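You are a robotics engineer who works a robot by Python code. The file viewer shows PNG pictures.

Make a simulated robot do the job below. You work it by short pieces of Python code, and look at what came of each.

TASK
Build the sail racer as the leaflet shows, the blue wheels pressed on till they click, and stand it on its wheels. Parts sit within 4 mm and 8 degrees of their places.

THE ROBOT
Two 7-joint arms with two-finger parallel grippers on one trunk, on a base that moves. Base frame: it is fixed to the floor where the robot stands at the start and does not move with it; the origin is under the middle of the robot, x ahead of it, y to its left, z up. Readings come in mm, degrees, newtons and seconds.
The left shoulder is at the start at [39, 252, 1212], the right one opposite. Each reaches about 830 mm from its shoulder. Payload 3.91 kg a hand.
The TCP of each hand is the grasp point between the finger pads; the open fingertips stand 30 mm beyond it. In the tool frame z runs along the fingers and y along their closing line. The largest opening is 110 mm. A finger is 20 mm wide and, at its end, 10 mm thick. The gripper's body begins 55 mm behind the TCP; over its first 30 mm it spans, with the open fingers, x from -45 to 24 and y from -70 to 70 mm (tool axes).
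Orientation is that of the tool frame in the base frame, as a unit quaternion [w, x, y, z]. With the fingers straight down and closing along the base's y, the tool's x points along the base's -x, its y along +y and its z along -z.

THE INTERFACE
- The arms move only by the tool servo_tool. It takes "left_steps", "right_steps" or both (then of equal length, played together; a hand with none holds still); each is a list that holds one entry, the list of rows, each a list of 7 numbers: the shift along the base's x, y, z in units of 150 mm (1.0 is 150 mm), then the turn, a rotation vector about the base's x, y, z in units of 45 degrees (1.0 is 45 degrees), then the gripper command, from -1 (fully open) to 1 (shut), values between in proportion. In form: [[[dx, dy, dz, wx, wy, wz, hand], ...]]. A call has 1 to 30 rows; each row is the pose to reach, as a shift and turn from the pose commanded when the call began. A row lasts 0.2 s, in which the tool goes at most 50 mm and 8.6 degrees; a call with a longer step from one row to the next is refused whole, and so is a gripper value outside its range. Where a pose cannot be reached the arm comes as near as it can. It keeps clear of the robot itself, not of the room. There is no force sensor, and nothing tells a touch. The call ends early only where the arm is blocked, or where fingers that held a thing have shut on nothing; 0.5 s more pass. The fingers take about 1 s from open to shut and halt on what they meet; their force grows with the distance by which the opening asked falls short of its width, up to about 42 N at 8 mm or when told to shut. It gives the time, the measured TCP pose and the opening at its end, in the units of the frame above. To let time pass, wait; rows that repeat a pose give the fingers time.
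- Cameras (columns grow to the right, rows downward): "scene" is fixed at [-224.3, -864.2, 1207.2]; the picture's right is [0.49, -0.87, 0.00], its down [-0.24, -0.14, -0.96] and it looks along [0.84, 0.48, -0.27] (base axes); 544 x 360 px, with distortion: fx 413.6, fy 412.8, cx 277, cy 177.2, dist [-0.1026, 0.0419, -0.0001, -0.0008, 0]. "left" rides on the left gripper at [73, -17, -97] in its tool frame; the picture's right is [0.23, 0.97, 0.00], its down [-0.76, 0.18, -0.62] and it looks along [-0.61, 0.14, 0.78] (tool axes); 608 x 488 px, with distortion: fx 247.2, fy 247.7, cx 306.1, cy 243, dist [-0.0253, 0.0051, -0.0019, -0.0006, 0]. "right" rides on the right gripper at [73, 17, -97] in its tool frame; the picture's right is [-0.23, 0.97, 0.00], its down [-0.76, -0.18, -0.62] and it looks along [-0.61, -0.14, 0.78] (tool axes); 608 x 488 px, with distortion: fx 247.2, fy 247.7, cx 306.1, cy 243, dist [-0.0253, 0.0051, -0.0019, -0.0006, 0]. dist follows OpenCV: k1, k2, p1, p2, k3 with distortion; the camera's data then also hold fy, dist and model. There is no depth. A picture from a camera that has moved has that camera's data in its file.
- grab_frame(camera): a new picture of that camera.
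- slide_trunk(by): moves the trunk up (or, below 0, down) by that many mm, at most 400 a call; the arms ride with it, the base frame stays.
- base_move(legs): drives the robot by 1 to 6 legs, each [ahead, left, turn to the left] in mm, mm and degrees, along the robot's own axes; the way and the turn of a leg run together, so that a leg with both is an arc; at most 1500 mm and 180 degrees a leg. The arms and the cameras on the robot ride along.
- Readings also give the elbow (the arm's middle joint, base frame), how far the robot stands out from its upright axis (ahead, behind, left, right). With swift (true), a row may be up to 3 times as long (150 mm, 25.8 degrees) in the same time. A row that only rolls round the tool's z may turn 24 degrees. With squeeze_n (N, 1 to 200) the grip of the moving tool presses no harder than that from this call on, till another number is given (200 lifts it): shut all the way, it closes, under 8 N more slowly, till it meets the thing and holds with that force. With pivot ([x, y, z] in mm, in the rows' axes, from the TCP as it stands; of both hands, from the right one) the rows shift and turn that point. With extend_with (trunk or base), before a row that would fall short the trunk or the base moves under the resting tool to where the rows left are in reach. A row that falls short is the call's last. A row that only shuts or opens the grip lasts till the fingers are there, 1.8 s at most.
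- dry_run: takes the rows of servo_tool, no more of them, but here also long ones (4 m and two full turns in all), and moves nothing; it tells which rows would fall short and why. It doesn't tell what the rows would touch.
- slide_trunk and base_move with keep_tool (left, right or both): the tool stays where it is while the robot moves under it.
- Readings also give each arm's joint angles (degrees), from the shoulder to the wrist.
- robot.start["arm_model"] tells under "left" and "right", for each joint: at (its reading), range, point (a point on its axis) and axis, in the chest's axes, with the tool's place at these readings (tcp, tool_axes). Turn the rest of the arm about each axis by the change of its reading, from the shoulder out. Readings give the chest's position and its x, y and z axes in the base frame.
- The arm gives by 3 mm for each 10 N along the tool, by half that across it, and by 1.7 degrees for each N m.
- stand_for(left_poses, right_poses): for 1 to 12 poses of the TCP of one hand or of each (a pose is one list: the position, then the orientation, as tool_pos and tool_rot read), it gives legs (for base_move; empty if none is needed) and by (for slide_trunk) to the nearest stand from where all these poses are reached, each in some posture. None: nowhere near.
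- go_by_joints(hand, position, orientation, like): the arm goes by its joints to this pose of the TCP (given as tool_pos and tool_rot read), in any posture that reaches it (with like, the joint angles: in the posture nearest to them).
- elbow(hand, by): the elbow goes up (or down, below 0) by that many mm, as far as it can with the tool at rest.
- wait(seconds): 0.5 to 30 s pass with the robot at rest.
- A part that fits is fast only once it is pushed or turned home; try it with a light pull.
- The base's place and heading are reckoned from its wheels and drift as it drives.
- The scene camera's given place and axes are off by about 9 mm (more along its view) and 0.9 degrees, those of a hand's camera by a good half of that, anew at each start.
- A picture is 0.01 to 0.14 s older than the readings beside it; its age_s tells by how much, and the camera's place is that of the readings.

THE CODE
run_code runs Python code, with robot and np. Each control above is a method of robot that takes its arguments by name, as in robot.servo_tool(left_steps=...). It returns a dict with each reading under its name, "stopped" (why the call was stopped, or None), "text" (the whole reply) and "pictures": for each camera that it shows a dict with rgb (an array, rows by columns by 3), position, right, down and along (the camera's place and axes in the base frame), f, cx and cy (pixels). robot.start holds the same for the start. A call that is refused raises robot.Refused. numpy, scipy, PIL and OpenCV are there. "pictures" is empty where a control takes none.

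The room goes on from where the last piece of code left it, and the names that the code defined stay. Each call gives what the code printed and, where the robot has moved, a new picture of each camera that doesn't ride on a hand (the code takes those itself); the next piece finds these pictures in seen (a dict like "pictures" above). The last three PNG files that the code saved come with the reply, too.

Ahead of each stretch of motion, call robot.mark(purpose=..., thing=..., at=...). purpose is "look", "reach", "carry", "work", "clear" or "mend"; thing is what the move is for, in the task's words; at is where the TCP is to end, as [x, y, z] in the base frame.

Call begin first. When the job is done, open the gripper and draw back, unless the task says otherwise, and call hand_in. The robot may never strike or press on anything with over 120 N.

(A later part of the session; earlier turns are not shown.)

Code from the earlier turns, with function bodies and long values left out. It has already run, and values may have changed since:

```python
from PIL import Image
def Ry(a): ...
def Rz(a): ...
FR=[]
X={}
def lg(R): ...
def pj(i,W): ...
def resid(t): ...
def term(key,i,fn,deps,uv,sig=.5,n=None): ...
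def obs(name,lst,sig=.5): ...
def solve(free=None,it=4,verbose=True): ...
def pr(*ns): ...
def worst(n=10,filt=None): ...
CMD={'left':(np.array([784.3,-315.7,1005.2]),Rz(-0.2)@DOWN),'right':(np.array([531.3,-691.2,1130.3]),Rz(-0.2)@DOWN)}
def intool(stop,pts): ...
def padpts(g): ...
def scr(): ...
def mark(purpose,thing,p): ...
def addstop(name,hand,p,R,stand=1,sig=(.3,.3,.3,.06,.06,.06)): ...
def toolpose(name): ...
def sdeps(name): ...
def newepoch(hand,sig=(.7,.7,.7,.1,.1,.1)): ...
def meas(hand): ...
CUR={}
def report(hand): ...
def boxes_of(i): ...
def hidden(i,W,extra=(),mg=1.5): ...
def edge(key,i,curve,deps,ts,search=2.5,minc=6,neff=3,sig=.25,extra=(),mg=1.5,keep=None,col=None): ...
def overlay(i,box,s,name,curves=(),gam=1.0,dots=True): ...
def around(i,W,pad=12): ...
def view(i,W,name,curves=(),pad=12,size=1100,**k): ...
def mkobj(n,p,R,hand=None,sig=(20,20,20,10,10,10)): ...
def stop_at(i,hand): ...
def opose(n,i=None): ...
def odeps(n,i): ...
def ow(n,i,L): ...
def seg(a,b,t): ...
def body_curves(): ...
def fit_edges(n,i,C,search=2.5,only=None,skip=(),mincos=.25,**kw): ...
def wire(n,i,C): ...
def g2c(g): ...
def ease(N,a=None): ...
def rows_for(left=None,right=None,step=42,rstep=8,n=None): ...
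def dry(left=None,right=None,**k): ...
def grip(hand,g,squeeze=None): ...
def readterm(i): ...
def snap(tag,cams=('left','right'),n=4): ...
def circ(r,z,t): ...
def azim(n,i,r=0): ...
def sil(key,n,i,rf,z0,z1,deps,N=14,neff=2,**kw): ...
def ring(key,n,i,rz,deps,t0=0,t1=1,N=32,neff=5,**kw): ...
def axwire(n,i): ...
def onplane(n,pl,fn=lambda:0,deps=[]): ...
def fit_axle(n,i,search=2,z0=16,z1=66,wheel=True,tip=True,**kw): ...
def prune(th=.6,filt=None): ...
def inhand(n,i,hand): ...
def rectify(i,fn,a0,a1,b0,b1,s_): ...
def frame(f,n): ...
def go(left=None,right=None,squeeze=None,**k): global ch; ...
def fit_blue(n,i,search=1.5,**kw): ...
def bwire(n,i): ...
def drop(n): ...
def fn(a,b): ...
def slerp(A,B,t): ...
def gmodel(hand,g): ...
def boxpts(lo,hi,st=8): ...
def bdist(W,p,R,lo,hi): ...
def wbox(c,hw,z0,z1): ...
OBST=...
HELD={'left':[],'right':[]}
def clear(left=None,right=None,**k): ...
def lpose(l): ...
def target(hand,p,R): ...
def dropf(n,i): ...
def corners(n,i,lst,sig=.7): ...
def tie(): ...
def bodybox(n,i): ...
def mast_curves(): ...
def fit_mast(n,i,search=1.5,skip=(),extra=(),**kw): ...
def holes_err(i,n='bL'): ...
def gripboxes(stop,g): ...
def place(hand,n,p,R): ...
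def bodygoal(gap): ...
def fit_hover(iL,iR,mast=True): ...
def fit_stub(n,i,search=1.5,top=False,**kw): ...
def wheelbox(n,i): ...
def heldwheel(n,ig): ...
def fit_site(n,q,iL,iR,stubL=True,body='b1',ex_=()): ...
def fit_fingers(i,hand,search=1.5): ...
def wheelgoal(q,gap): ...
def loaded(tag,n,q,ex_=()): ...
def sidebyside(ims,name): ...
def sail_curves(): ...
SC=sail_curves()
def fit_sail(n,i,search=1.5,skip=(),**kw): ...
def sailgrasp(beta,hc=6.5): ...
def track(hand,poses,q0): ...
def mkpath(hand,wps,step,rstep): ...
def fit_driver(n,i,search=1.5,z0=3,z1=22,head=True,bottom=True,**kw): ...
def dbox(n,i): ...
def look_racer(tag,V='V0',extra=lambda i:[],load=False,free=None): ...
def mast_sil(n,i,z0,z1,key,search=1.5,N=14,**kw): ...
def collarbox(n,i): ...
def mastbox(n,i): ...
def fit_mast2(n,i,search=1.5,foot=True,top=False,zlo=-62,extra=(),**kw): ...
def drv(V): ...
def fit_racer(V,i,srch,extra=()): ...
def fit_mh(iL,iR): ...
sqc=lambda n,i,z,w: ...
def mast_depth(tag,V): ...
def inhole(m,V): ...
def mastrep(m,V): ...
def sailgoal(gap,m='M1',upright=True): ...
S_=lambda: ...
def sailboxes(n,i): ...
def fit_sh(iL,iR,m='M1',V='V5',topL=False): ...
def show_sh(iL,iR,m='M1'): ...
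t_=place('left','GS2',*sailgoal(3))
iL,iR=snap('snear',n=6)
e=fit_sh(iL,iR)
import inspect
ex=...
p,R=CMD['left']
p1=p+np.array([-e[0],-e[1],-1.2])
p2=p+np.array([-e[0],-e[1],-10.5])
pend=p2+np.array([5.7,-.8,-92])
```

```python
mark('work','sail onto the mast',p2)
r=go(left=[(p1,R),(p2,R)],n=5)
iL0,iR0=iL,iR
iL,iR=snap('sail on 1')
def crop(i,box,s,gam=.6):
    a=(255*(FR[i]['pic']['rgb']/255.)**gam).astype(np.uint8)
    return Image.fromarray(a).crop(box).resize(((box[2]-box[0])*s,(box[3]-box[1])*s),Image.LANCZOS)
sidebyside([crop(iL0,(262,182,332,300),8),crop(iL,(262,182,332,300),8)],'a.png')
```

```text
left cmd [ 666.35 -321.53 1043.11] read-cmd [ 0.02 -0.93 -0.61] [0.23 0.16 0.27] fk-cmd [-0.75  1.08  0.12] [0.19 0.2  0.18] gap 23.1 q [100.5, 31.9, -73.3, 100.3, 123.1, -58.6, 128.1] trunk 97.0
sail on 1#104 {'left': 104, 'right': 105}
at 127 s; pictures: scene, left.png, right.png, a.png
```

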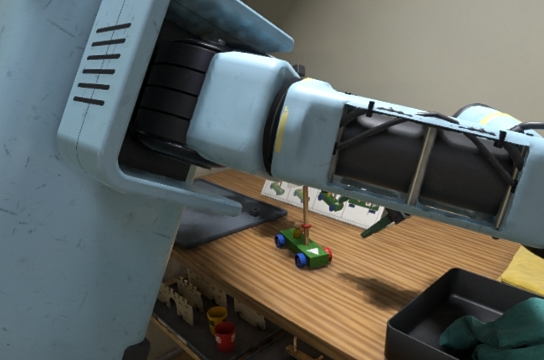

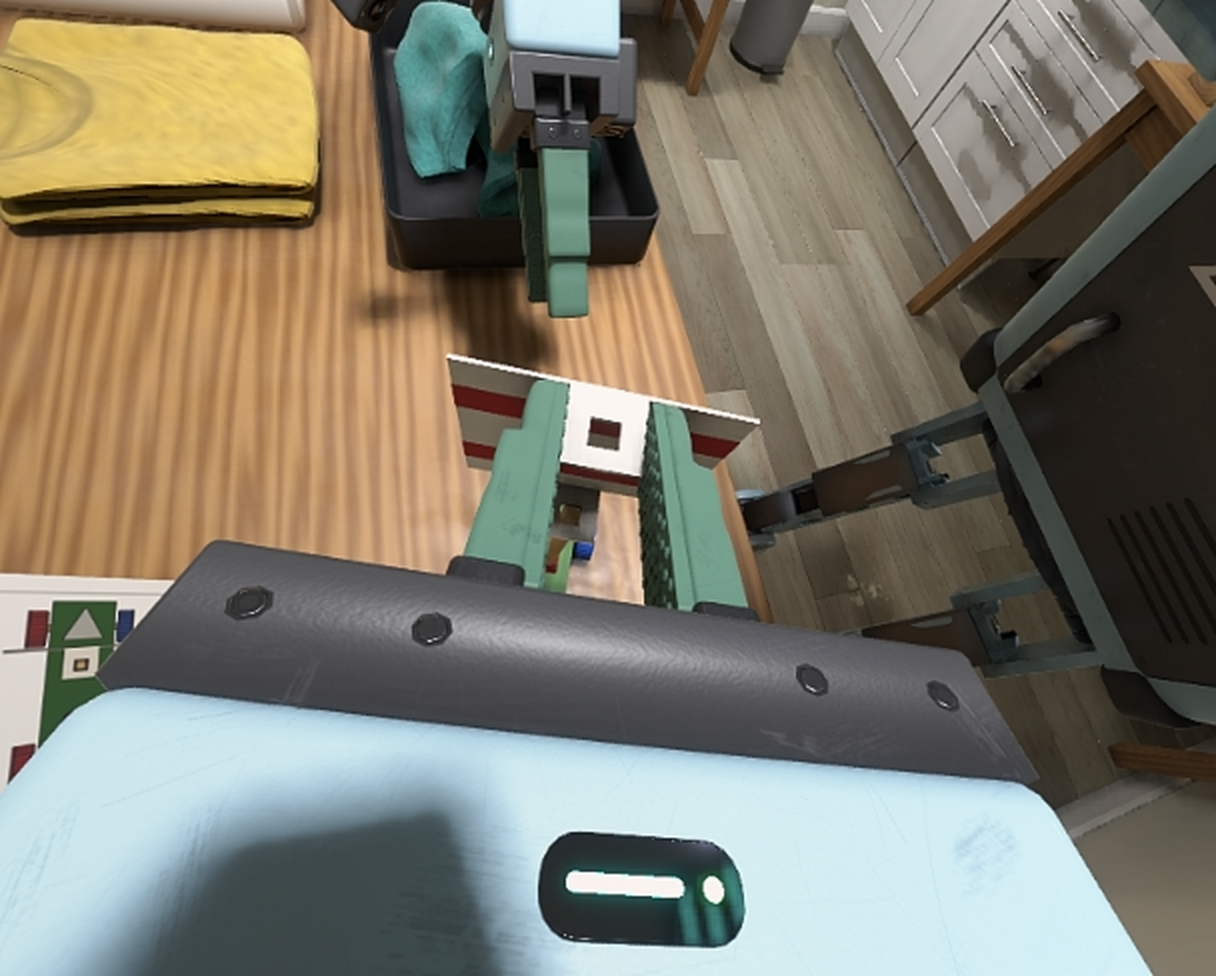

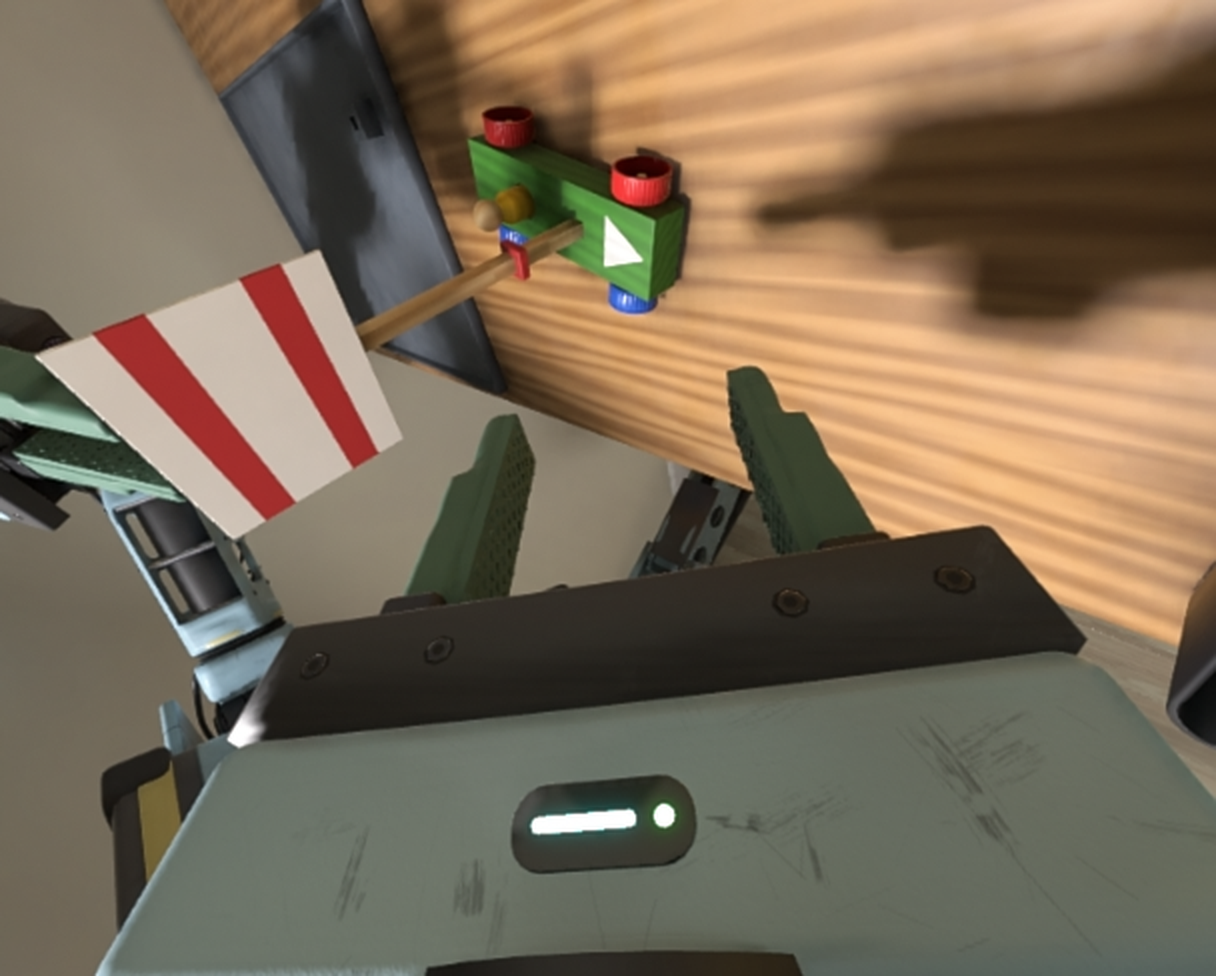

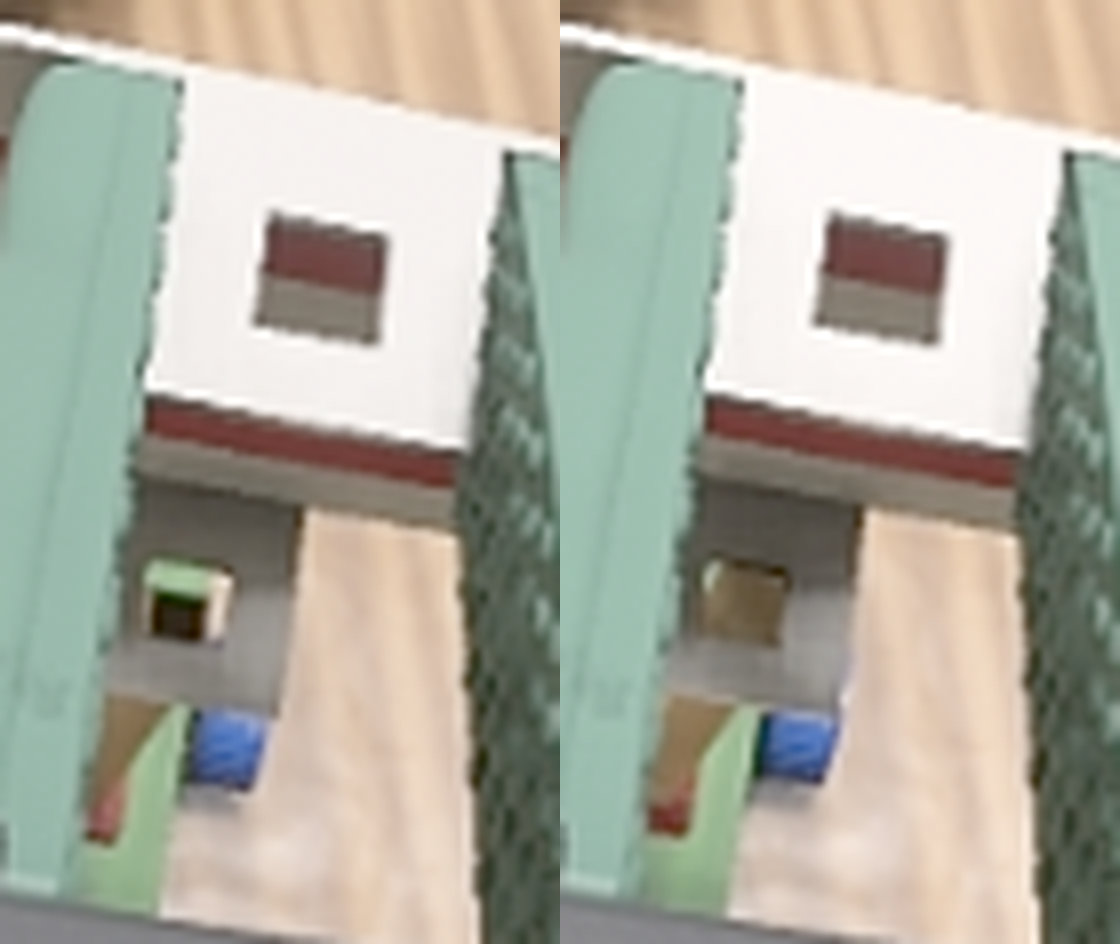

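```python
for srch in (2,1.2):
    fit_sail('GS2',iR,srch,mg=1)
    fit_racer('V5',iR,1.5,[mastbox('M1',iR),collarbox('M1',iR)]+sailboxes('GS2',iR))
    fit_mast2('M1',iR,1.5,zlo=-44,top=False,mg=.5,extra=sailboxes('GS2',iR))
    solve(verbose=False)
prune();solve();pr('GS2','M1',CUR['left'])
pV,RV=opose('V5')
def inV(P): return (np.atleast_2d(P)-pV)@RV
print('holes in racer frame',inV(ow('GS2',iL,[[-X['sd'][5],0,-42],[-X['sd'][5],0,42]])))
print('mast in racer frame',inV(ow('M1',None,[[0,0,-66],[0,0,-48],[0,0,0],[0,0,92],[0,0,100]])))
print(RV)
```

```text
pruned [('GS2', 105, ('fs', 1)), ('M1', 105, ('ct', 0))]
cost 2519.7 terms 1434
GS2 [-27.54  -0.19  53.58  -0.     0.22   0.02] +- [0.14 0.07 0.21 0.08 0.07 0.06]
M1 [ 664.18 -338.63  857.72   -0.36   -2.13    0.43] +- [0.24 0.28 0.2  0.21 0.1  0.92]
s104 [ 0.18 -0.18  0.59  0.23  0.22  0.17] +- [0.26 0.31 0.22 0.07 0.07 0.07]
holes in racer frame [[ 21.13  -4.93 152.99]
 [ 21.28  -4.68 236.99]]
mast in racer frame [[ 20.01   0.4   -5.76]
 [ 20.11  -0.22  12.23]
 [ 20.39  -1.89  60.2 ]
 [ 20.92  -5.08 152.14]
 [ 20.97  -5.36 160.13]]
[[-0.33  0.94 -0.  ]
 [-0.94 -0.33 -0.  ]
 [-0.    0.    1.  ]]
at 127 s; pictures: none, as the robot has not moved
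```

```python
p,R=CMD['left']
h0=inV(ow('GS2',iL,[[-X['sd'][5],0,-42]]))[0]
def at(f,l,z): return p+RV@(np.array([f,l,z])-h0)
w=[(at(20.4,-2.0,135),R),(at(19.9,0.2,112),R),(at(19.8,0.6,80.0),R)]
print(w[-1][0]);dry(left=w,n=10)
mark('work','sail onto the mast',w[-1][0])
r=go(left=w,n=10)
iL0,iR0=iL,iR
iL,iR=snap('sail on 2')
sidebyside([crop(iL0,(262,182,332,300),8),crop(iL,(262,182,332,300),8)],'a.png')
```

```text
[ 672.13 -322.1   970.13]
rows 10 every row is in reach
left cmd [ 672.13 -322.1   970.13] read-cmd [-0.61 -0.05 -0.43] [0.23 0.16 0.27] fk-cmd [-1.56  0.86 -1.04] [0.22 0.27 0.24] gap 23.1 q [92.9, 31.0, -75.2, 96.9, 119.7, -56.7, 120.9] trunk 97.0
sail on 2#106 {'left': 106, 'right': 107}
at 129 s; pictures: scene, left.png, right.png, a.png
```

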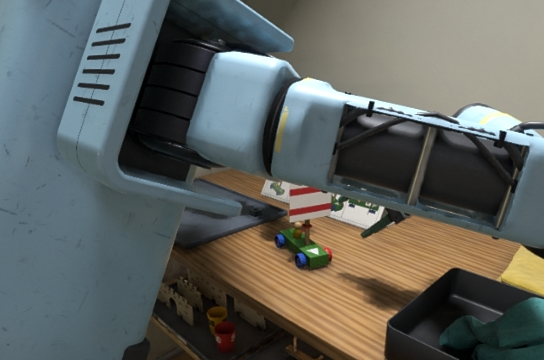

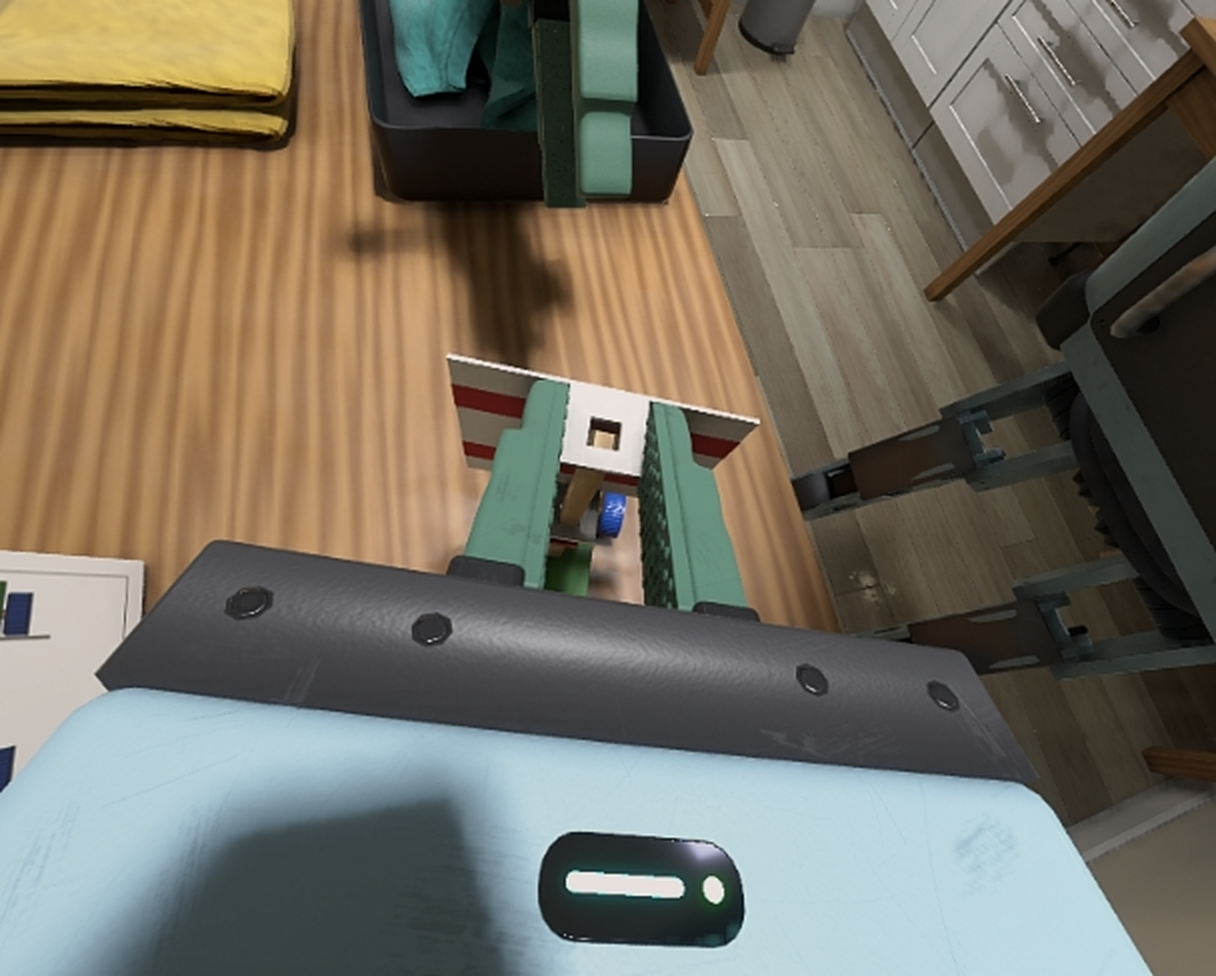

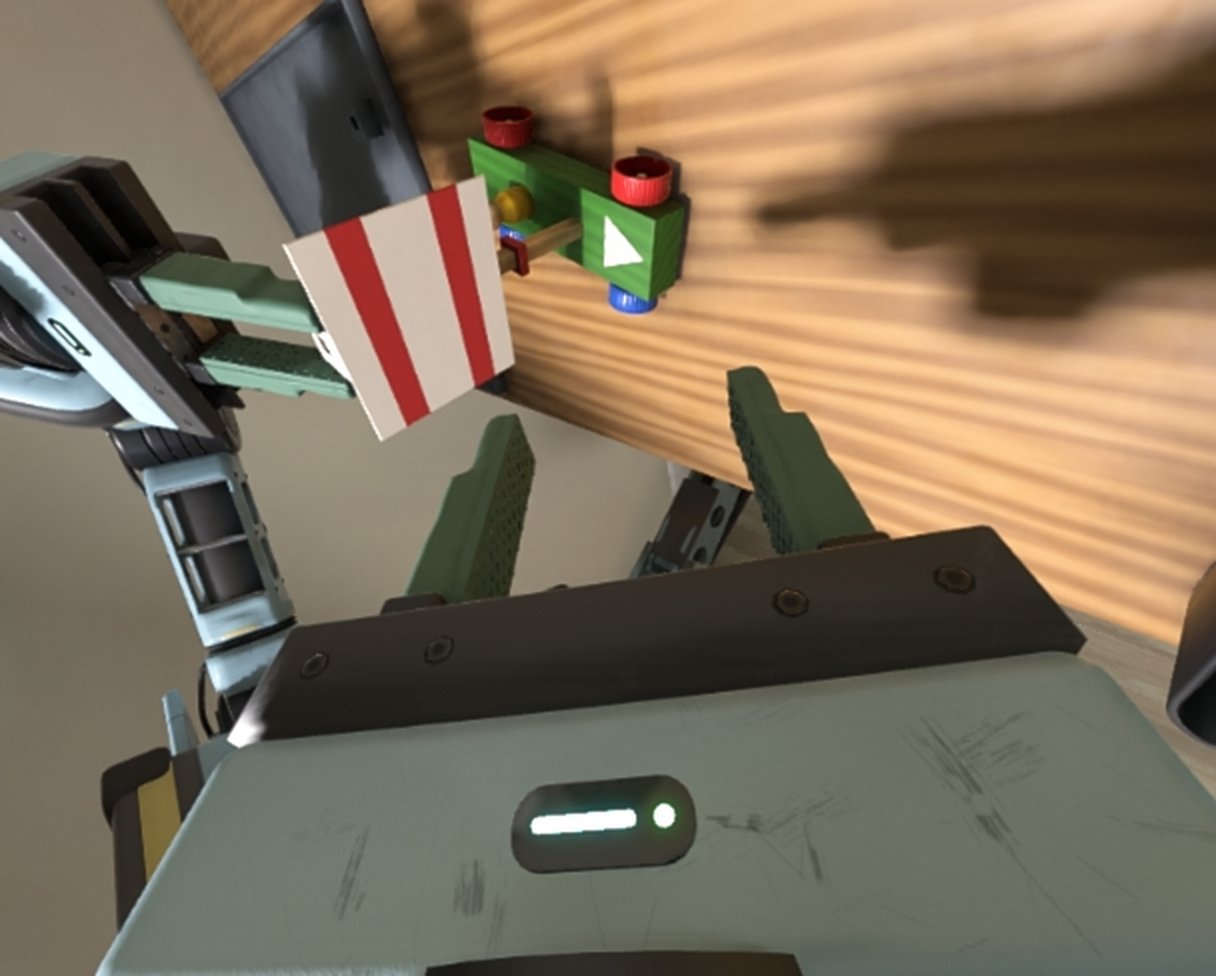

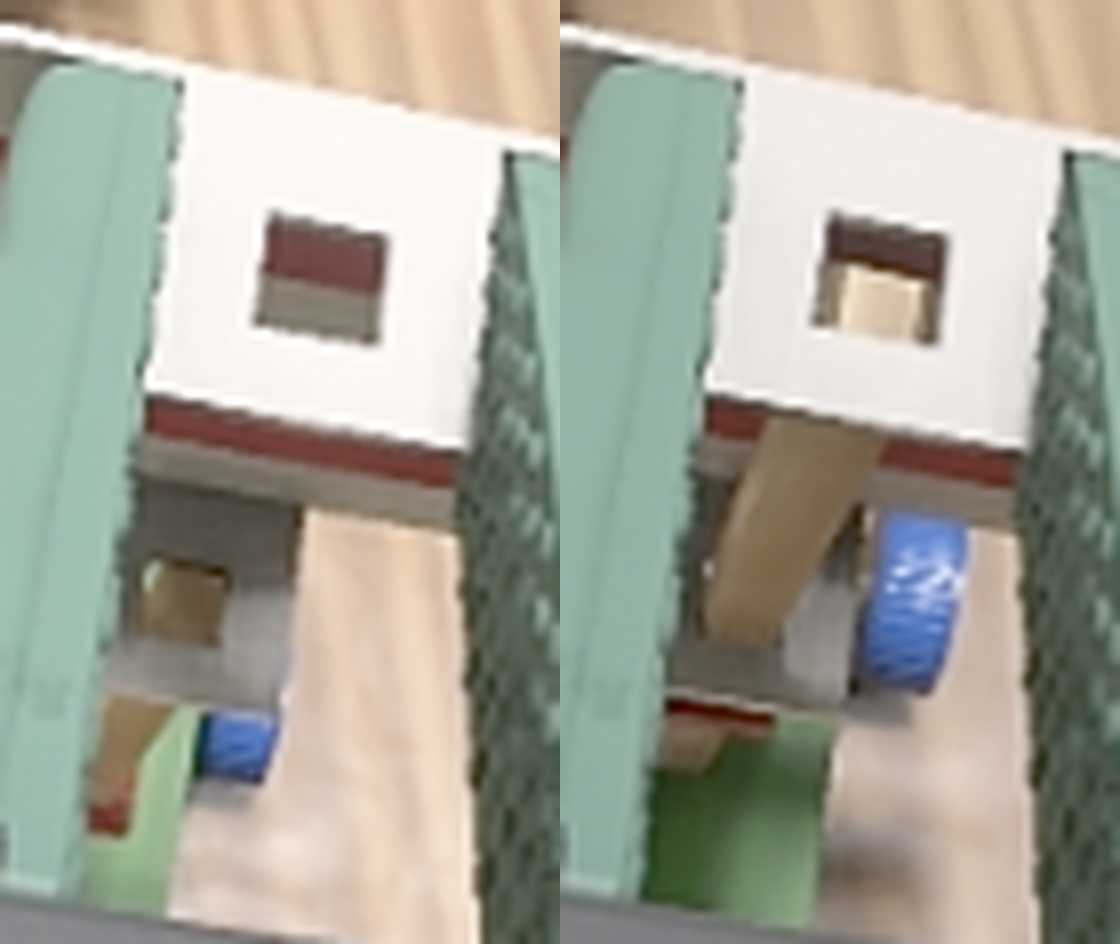

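```python
for srch in (2.5,1.2):
    fit_sail('GS2',iR,srch,mg=1)
    fit_racer('V5',iR,1.5,[mastbox('M1',iR),collarbox('M1',iR)]+sailboxes('GS2',iR))
    solve(verbose=False)
prune();solve();pr('GS2',CUR['left'])
pV,RV=opose('V5')
H=inV(ow('GS2',iL,[[-X['sd'][5],0,-42],[-X['sd'][5],0,42]]));print('holes in racer frame',H)
zt=42-(H[1,2]-160.15)
def sq(dx,dy,z,h): return ow('GS2',iL,[[-X['sd'][5]+dx+a*h,dy+b*h,z] for a,b in((1,1),(1,-1),(-1,-1),(-1,1),(1,1))])
overlay(iL,(282,200,322,240),22,'a.png',[sq(0,0,zt,2.4),sq(0,0,43,4.6),sq(0,0,zt-6,4)],gam=1,dots=False)
```

```text
pruned [('GS2', 107, ('ts', -1, 1, -1)), ('GS2', 107, ('fe', 1))]
cost 2559.5 terms 1455
GS2 [-27.59  -0.18  53.7    0.03   0.23   0.02] +- [0.14 0.07 0.21 0.08 0.07 0.06]
s106 [-0.34 -0.49 -0.29  0.23  0.26  0.23] +- [0.23 0.3  0.22 0.07 0.07 0.07]
holes in racer frame [[ 20.54   0.18  79.03]
 [ 20.65   0.48 163.03]]
at 129 s; pictures: a.png
```

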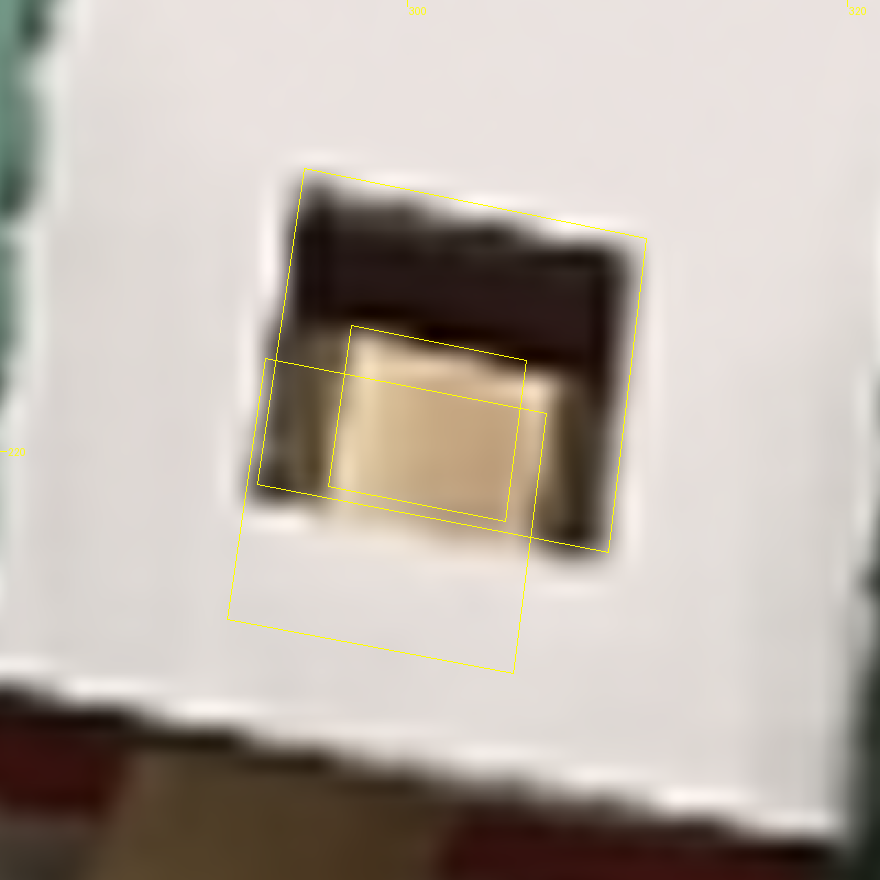

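```python
p,R=CMD['left']
pe=p+RV@np.array([0,-0.25,-17.9])
mark('work','sail onto the mast',pe)
r=go(left=[(pe,R)],n=6)
iL0,iR0=iL,iR
iL,iR=snap('sail on 3')
for srch in (2.5,1.2):
    fit_sail('GS2',iR,srch,mg=1)
    fit_racer('V5',iR,1.5,[mastbox('M1',iR),collarbox('M1',iR)]+sailboxes('GS2',iR))
    solve(verbose=False)
prune();solve();pr('GS2',CUR['left'])
pV,RV=opose('V5')
H=inV(ow('GS2',iL,[[-X['sd'][5],0,-42],[-X['sd'][5],0,42]]));print('holes in racer frame',H)
sidebyside([crop(iL0,(262,182,332,300),8),crop(iL,(262,182,332,300),8)],'a.png')
```

```text
left cmd [ 671.93 -322.02  952.23] read-cmd [ 0.47 -0.91 -0.53] [0.23 0.16 0.27] fk-cmd [ 0.69 -0.46  1.57] [0.18 0.19 0.2 ] gap 23.1 q [91.8, 30.9, -76.5, 95.8, 119.9, -55.8, 118.5] trunk 97.0
sail on 3#108 {'left': 108, 'right': 109}
pruned [('GS2', 109, ('ts', -1, 1, -1)), ('GS2', 109, ('te', 1, 1)), ('GS2', 109, ('h', 1, 1, 2)), ('GS2', 109, ('h', 1, 1, 3)), ('GS2', 109, ('fe', 1))]
cost 2601.0 terms 1474
GS2 [-27.55  -0.18  53.66   0.03   0.24   0.01] +- [0.14 0.07 0.2  0.08 0.07 0.06]
s108 [0.35 0.01 0.46 0.21 0.2  0.19] +- [0.21 0.3  0.23 0.07 0.07 0.07]
holes in racer frame [[ 19.79   0.5   61.97]
 [ 19.89   0.76 145.97]]
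at 130 s; pictures: scene, left.png, right.png, a.png
```

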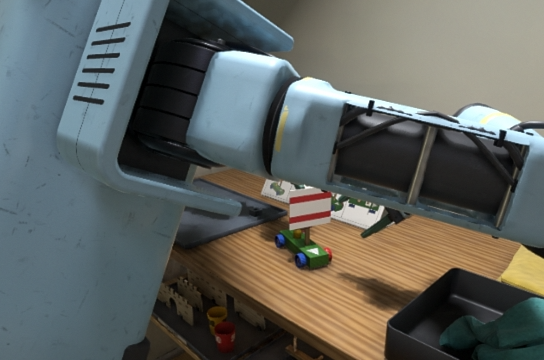

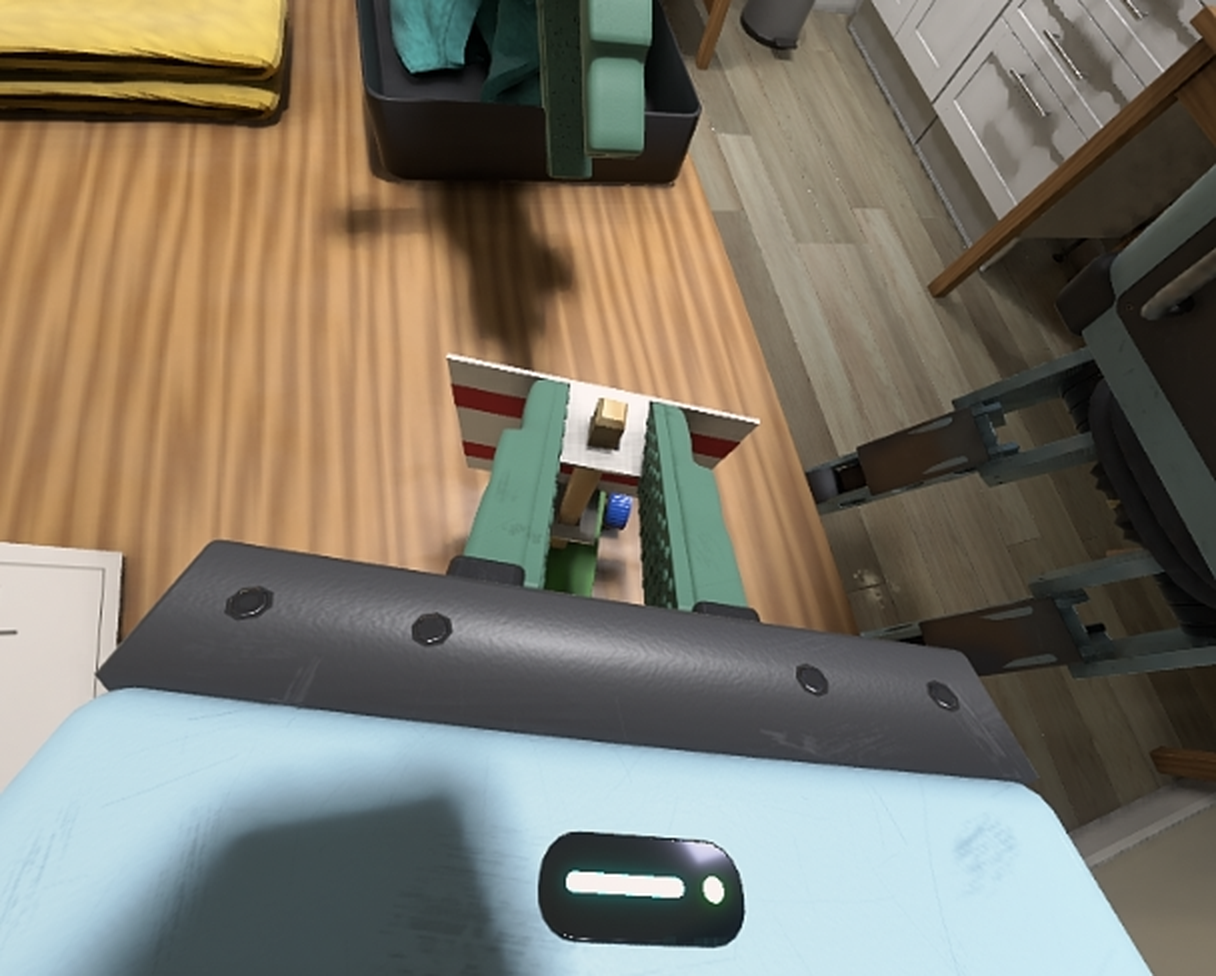

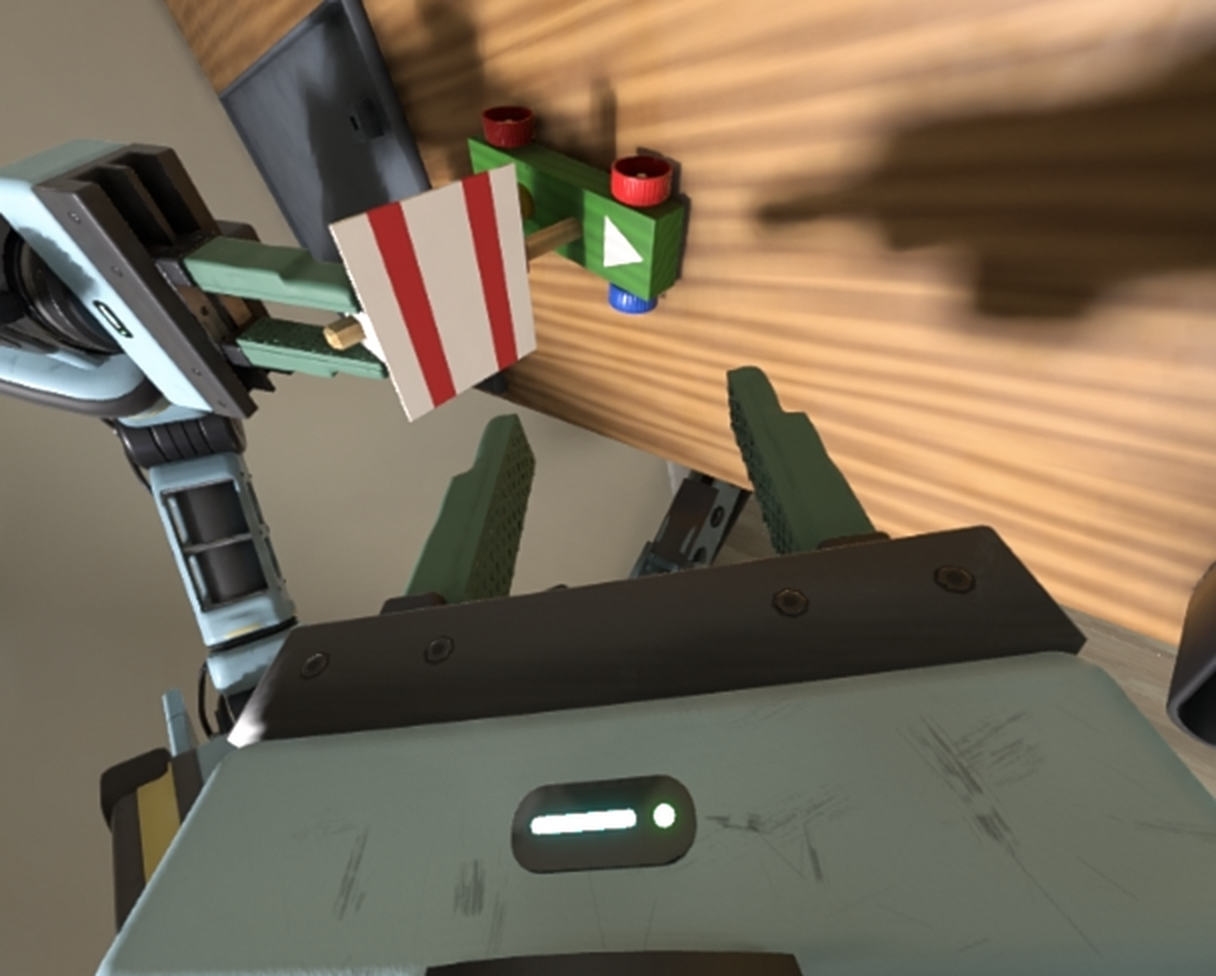

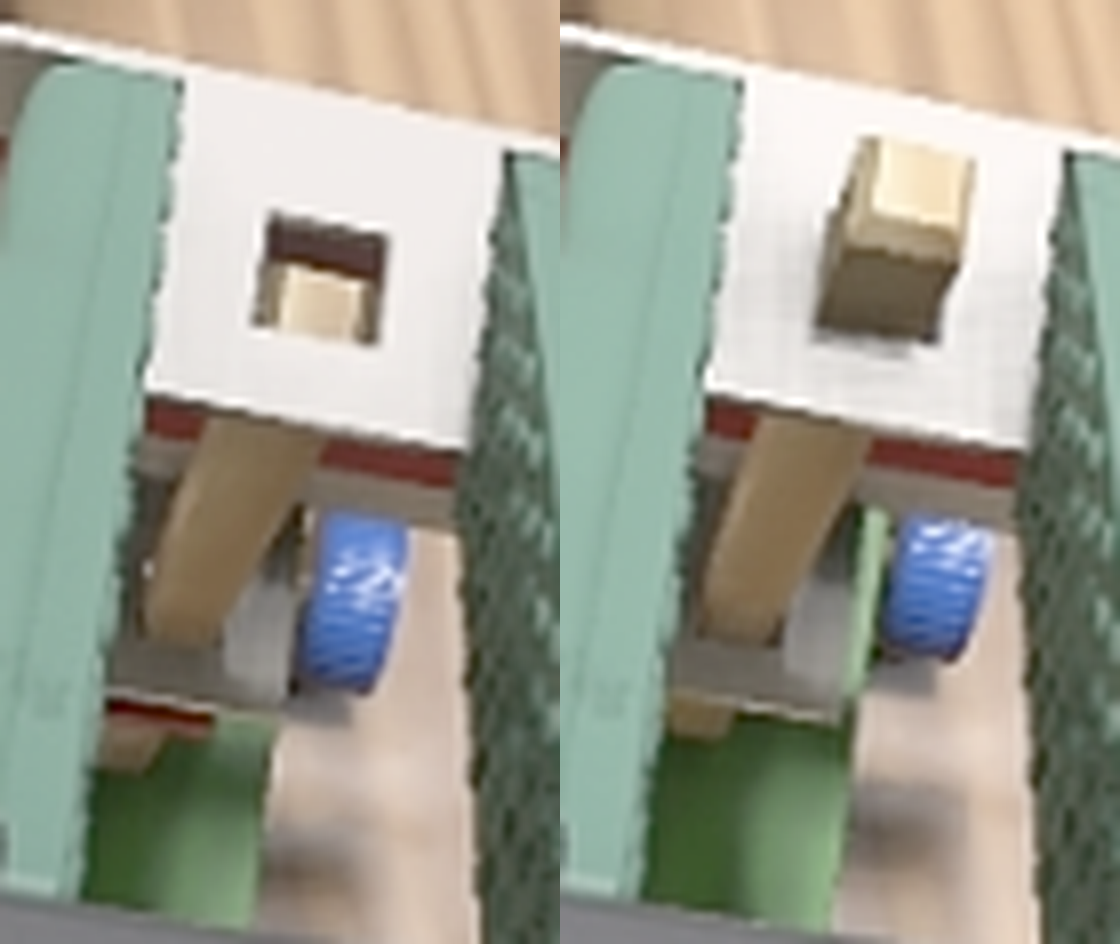

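```python
p,R=CMD['left']
pback=p+RV@np.array([-125,0,25])
mark('clear','sail',pback)
r=grip('left',46)
HELD['left']=[]
iL0,iR0=iL,iR
iL,iR=snap('sail released')
sidebyside([crop(iL0,(215,165,390,300),4),crop(iL,(215,165,390,300),4)],'a.png')
```

```text
left cmd [ 671.93 -322.02  952.23] read-cmd [ 0.28 -0.97 -0.83] [-0.25 -0.16  0.18] fk-cmd [ 0.52 -0.61  1.23] [-0.19 -0.23  0.21] gap 46.5 q [91.5, 31.0, -76.3, 96.0, 119.7, -55.5, 118.1] trunk 97.0
sail released#110 {'left': 110, 'right': 111}
at 131 s; pictures: scene, left.png, right.png, a.png
```

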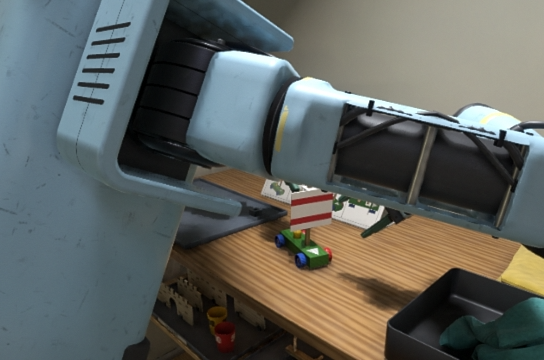

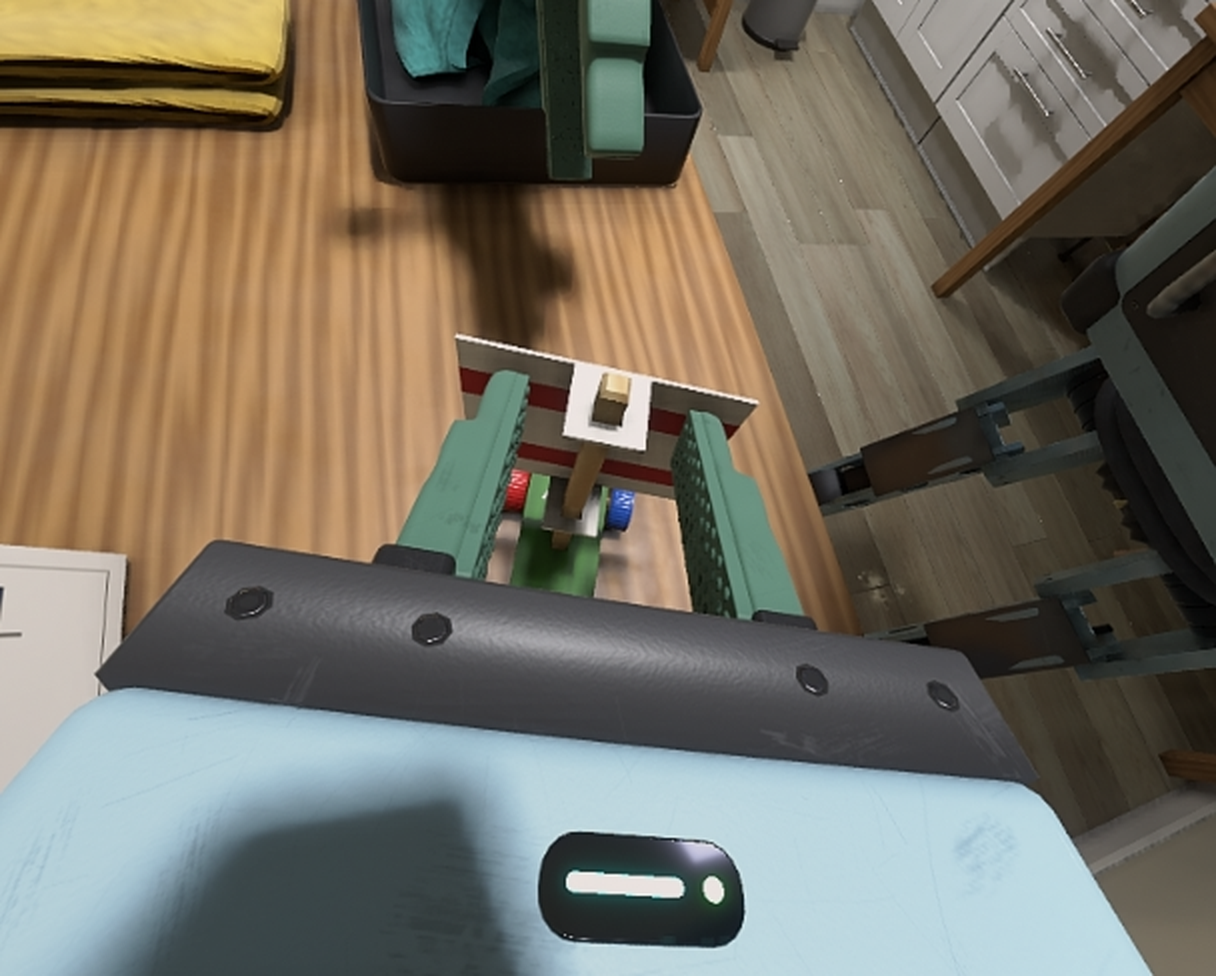

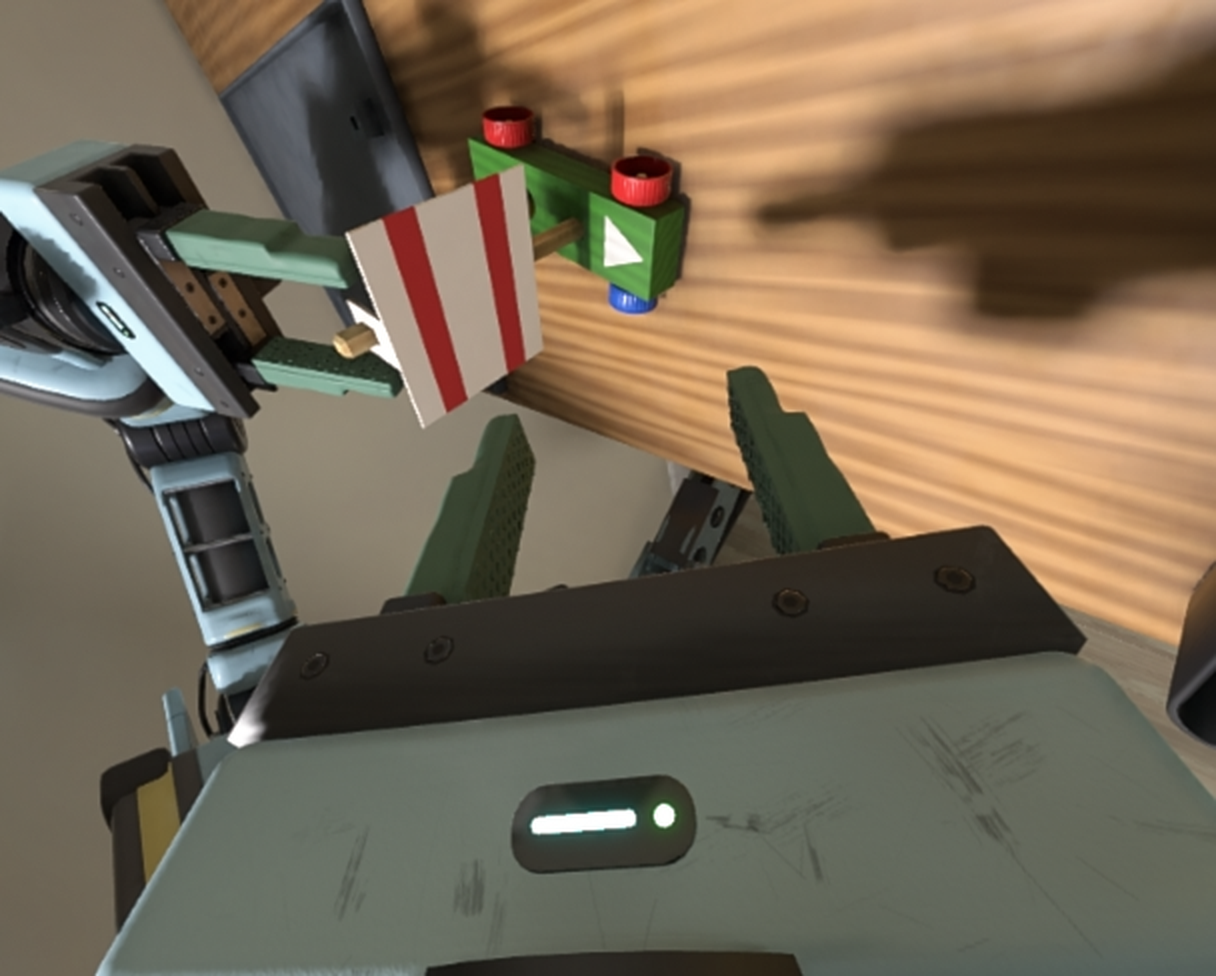

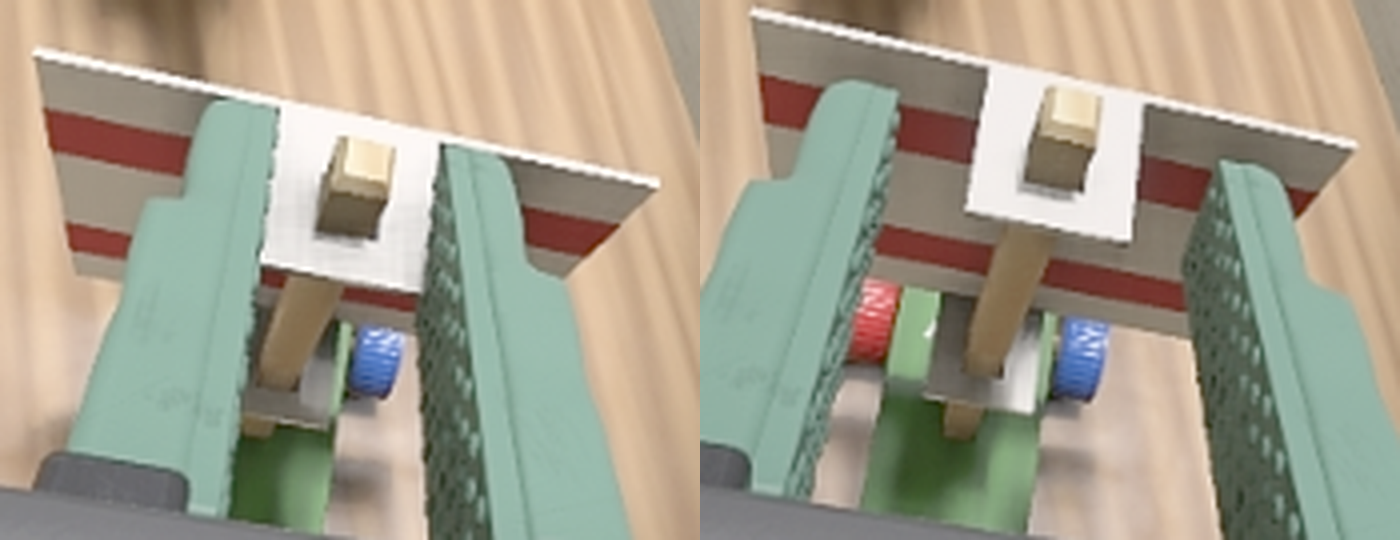

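```python
pV,RV=opose('V5')
lean=ex(RV[:,1]*2.0);piv=pV+RV@[20,0,4]
pm=piv+lean@(RV@[0,0,56.2]);Rm=lean@RV@Rz(90)
mkobj('M2',pm,Rm);inhole('M2','V5')
Rs=ex(RV[:,1]*2.4)@RV
ps=pm+Rs@[X['sd'][5],0,43.0]
mkobj('S9',ps,Rs)
for srch in(3,2,1.2):
    fit_sail('S9',iL,srch,mg=.5,minc=5);fit_sail('S9',iR,srch,mg=1)
    fit_mast2('M2',iR,min(srch,2),zlo=-44,top=True,mg=.5,extra=sailboxes('S9',iR))
    fit_mast2('M2',iL,min(srch,2),zlo=-44,top=True,mg=.5,extra=sailboxes('S9',iL))
    fit_racer('V5',iR,1.5,[mastbox('M2',iR),collarbox('M2',iR)]+sailboxes('S9',iR))
    solve(verbose=False)
prune();solve();pr('S9','M2');mastrep('M2','V5')
def sailrep(s='S9',m='M2'):
    global pV,RV
    pV,RV=opose('V5');pm,Rm=opose(m)
    Hs=ow(s,None,[[-X['sd'][5],0,-43],[-X['sd'][5],0,0],[-X['sd'][5],0,43]])
    print('sail axis in racer',inV(Hs).round(2).tolist(),'turn',lg(RV.T@opose(s)[1]))
    print('sail axis in mast',((Hs-pm)@(Rm@Rz(-90))).round(2).tolist(),'turn',lg((Rm@Rz(-90)).T@opose(s)[1]))
sailrep()
sidebyside([view(iL,np.vstack(wire('S9',iL,SC)),None,gam=.7,size=750),view(iR,np.vstack(wire('S9',iR,SC)+[sqc('M2',iR,100,5),sqc('M2',iR,-48,5)]),None,gam=.7,size=750)],'a.png')
```

```text
pruned [('S9', 110, ('h', -1, 1, 1)), ('S9', 111, ('ts', -1, -1, 1)), ('S9', 111, ('h', -1, 1, 1)), ('S9', 111, ('h', 1, 1, 2)), ('S9', 111, ('fe', 1)), ('M2', 110, ('sup', -1, 1)), ('M2', 110, ('top', 3))]
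cost 2678.3 terms 1522
S9 [ 659.78 -357.47  899.6     0.98   -0.09    0.53] +- [0.23 0.3  0.24 0.12 0.12 0.13]
M2 [ 665.39 -341.73  857.56    0.98   -0.39    0.45] +- [0.23 0.3  0.26 0.25 0.17 2.34]
mast vs body [0.02 3.06 0.48] [[20.436994853111152, 0.24520033275181485, 12.170522865233817], [28.338108032147417, 0.22236603627032311, 159.95946659624158]]
sail axis in racer [[23.04, -0.05, 60.06], [25.57, 0.16, 102.98], [28.09, 0.37, 145.91]] turn [-0.26  3.37  0.56]
sail axis in mast [[0.04, -0.29, -0.04], [0.28, -0.07, 42.96], [0.51, 0.14, 85.96]] turn [-0.29  0.31  0.07]
at 131 s; pictures: a.png
```

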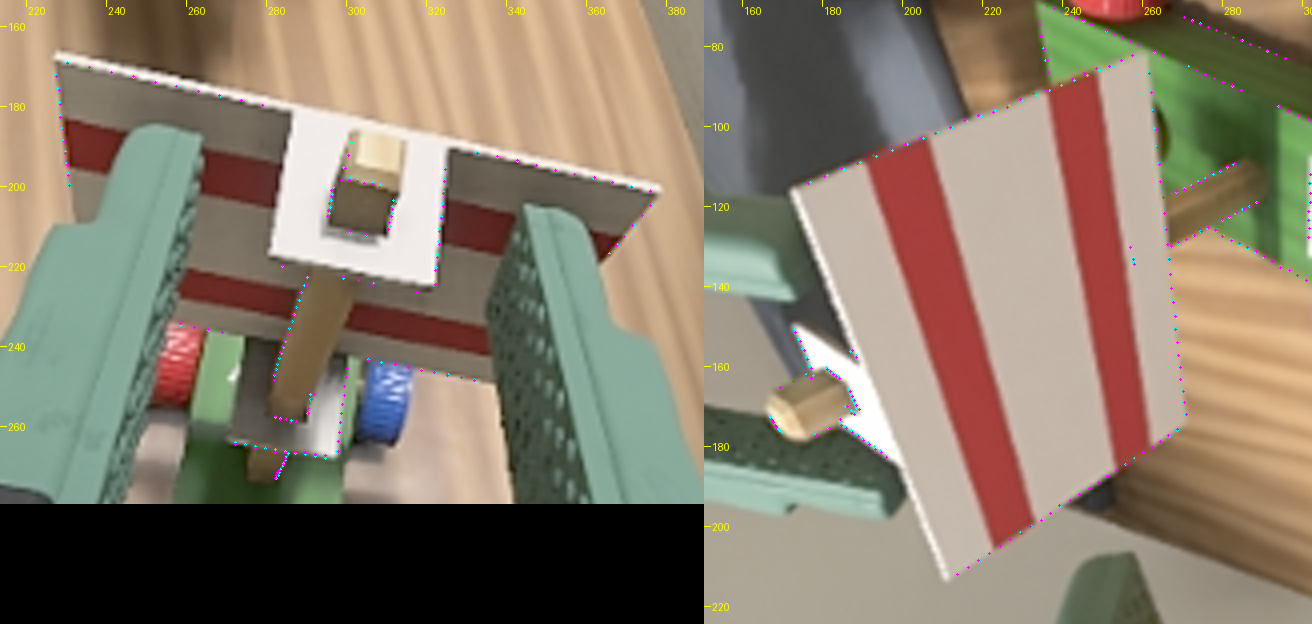

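```python
p,R=CMD['left']
ps,Rs=opose('S9')
OBST['sail']=(ps,Rs,np.array([-2,-48,-43]),np.array([2,48,43]))
OBST['tab']=(ps,Rs,np.array([-26,-12,40]),np.array([0,12,43]))
w=[(p+RV@np.array([-40,0,12]),R,52),(pback,R,80)]
ok=dry(left=w,n=7);res=clear(left=w,n=7)
if ok and min([v[0] for v in res.values()]+[60])>4:
    mark('clear','sail racer',pback)
    r=go(left=w,n=7)
    iL,iR=snap('final')
    crop(iL,(215,130,390,300),6,.8).save('a.png')
```

```text
rows 7 every row is in reach
clearances {('left', 'mast'): (14.6, 0), ('left', 'sail'): (15.7, 0), ('left', 'tab'): (11.3, 0)}
left cmd [ 713.59 -204.19  977.35] read-cmd [ 0.57  0.3  -0.15] [ 0.11 -0.11 -0.03] fk-cmd [-0.4  -0.1  -0.24] [-0.03 -0.16 -0.04] gap 80.2 q [92.2, 41.7, -70.3, 89.6, 128.9, -70.3, 106.8] trunk 97.0
final#112 {'left': 112, 'right': 113}
at 133 s; pictures: scene, left.png, right.png, a.png
```

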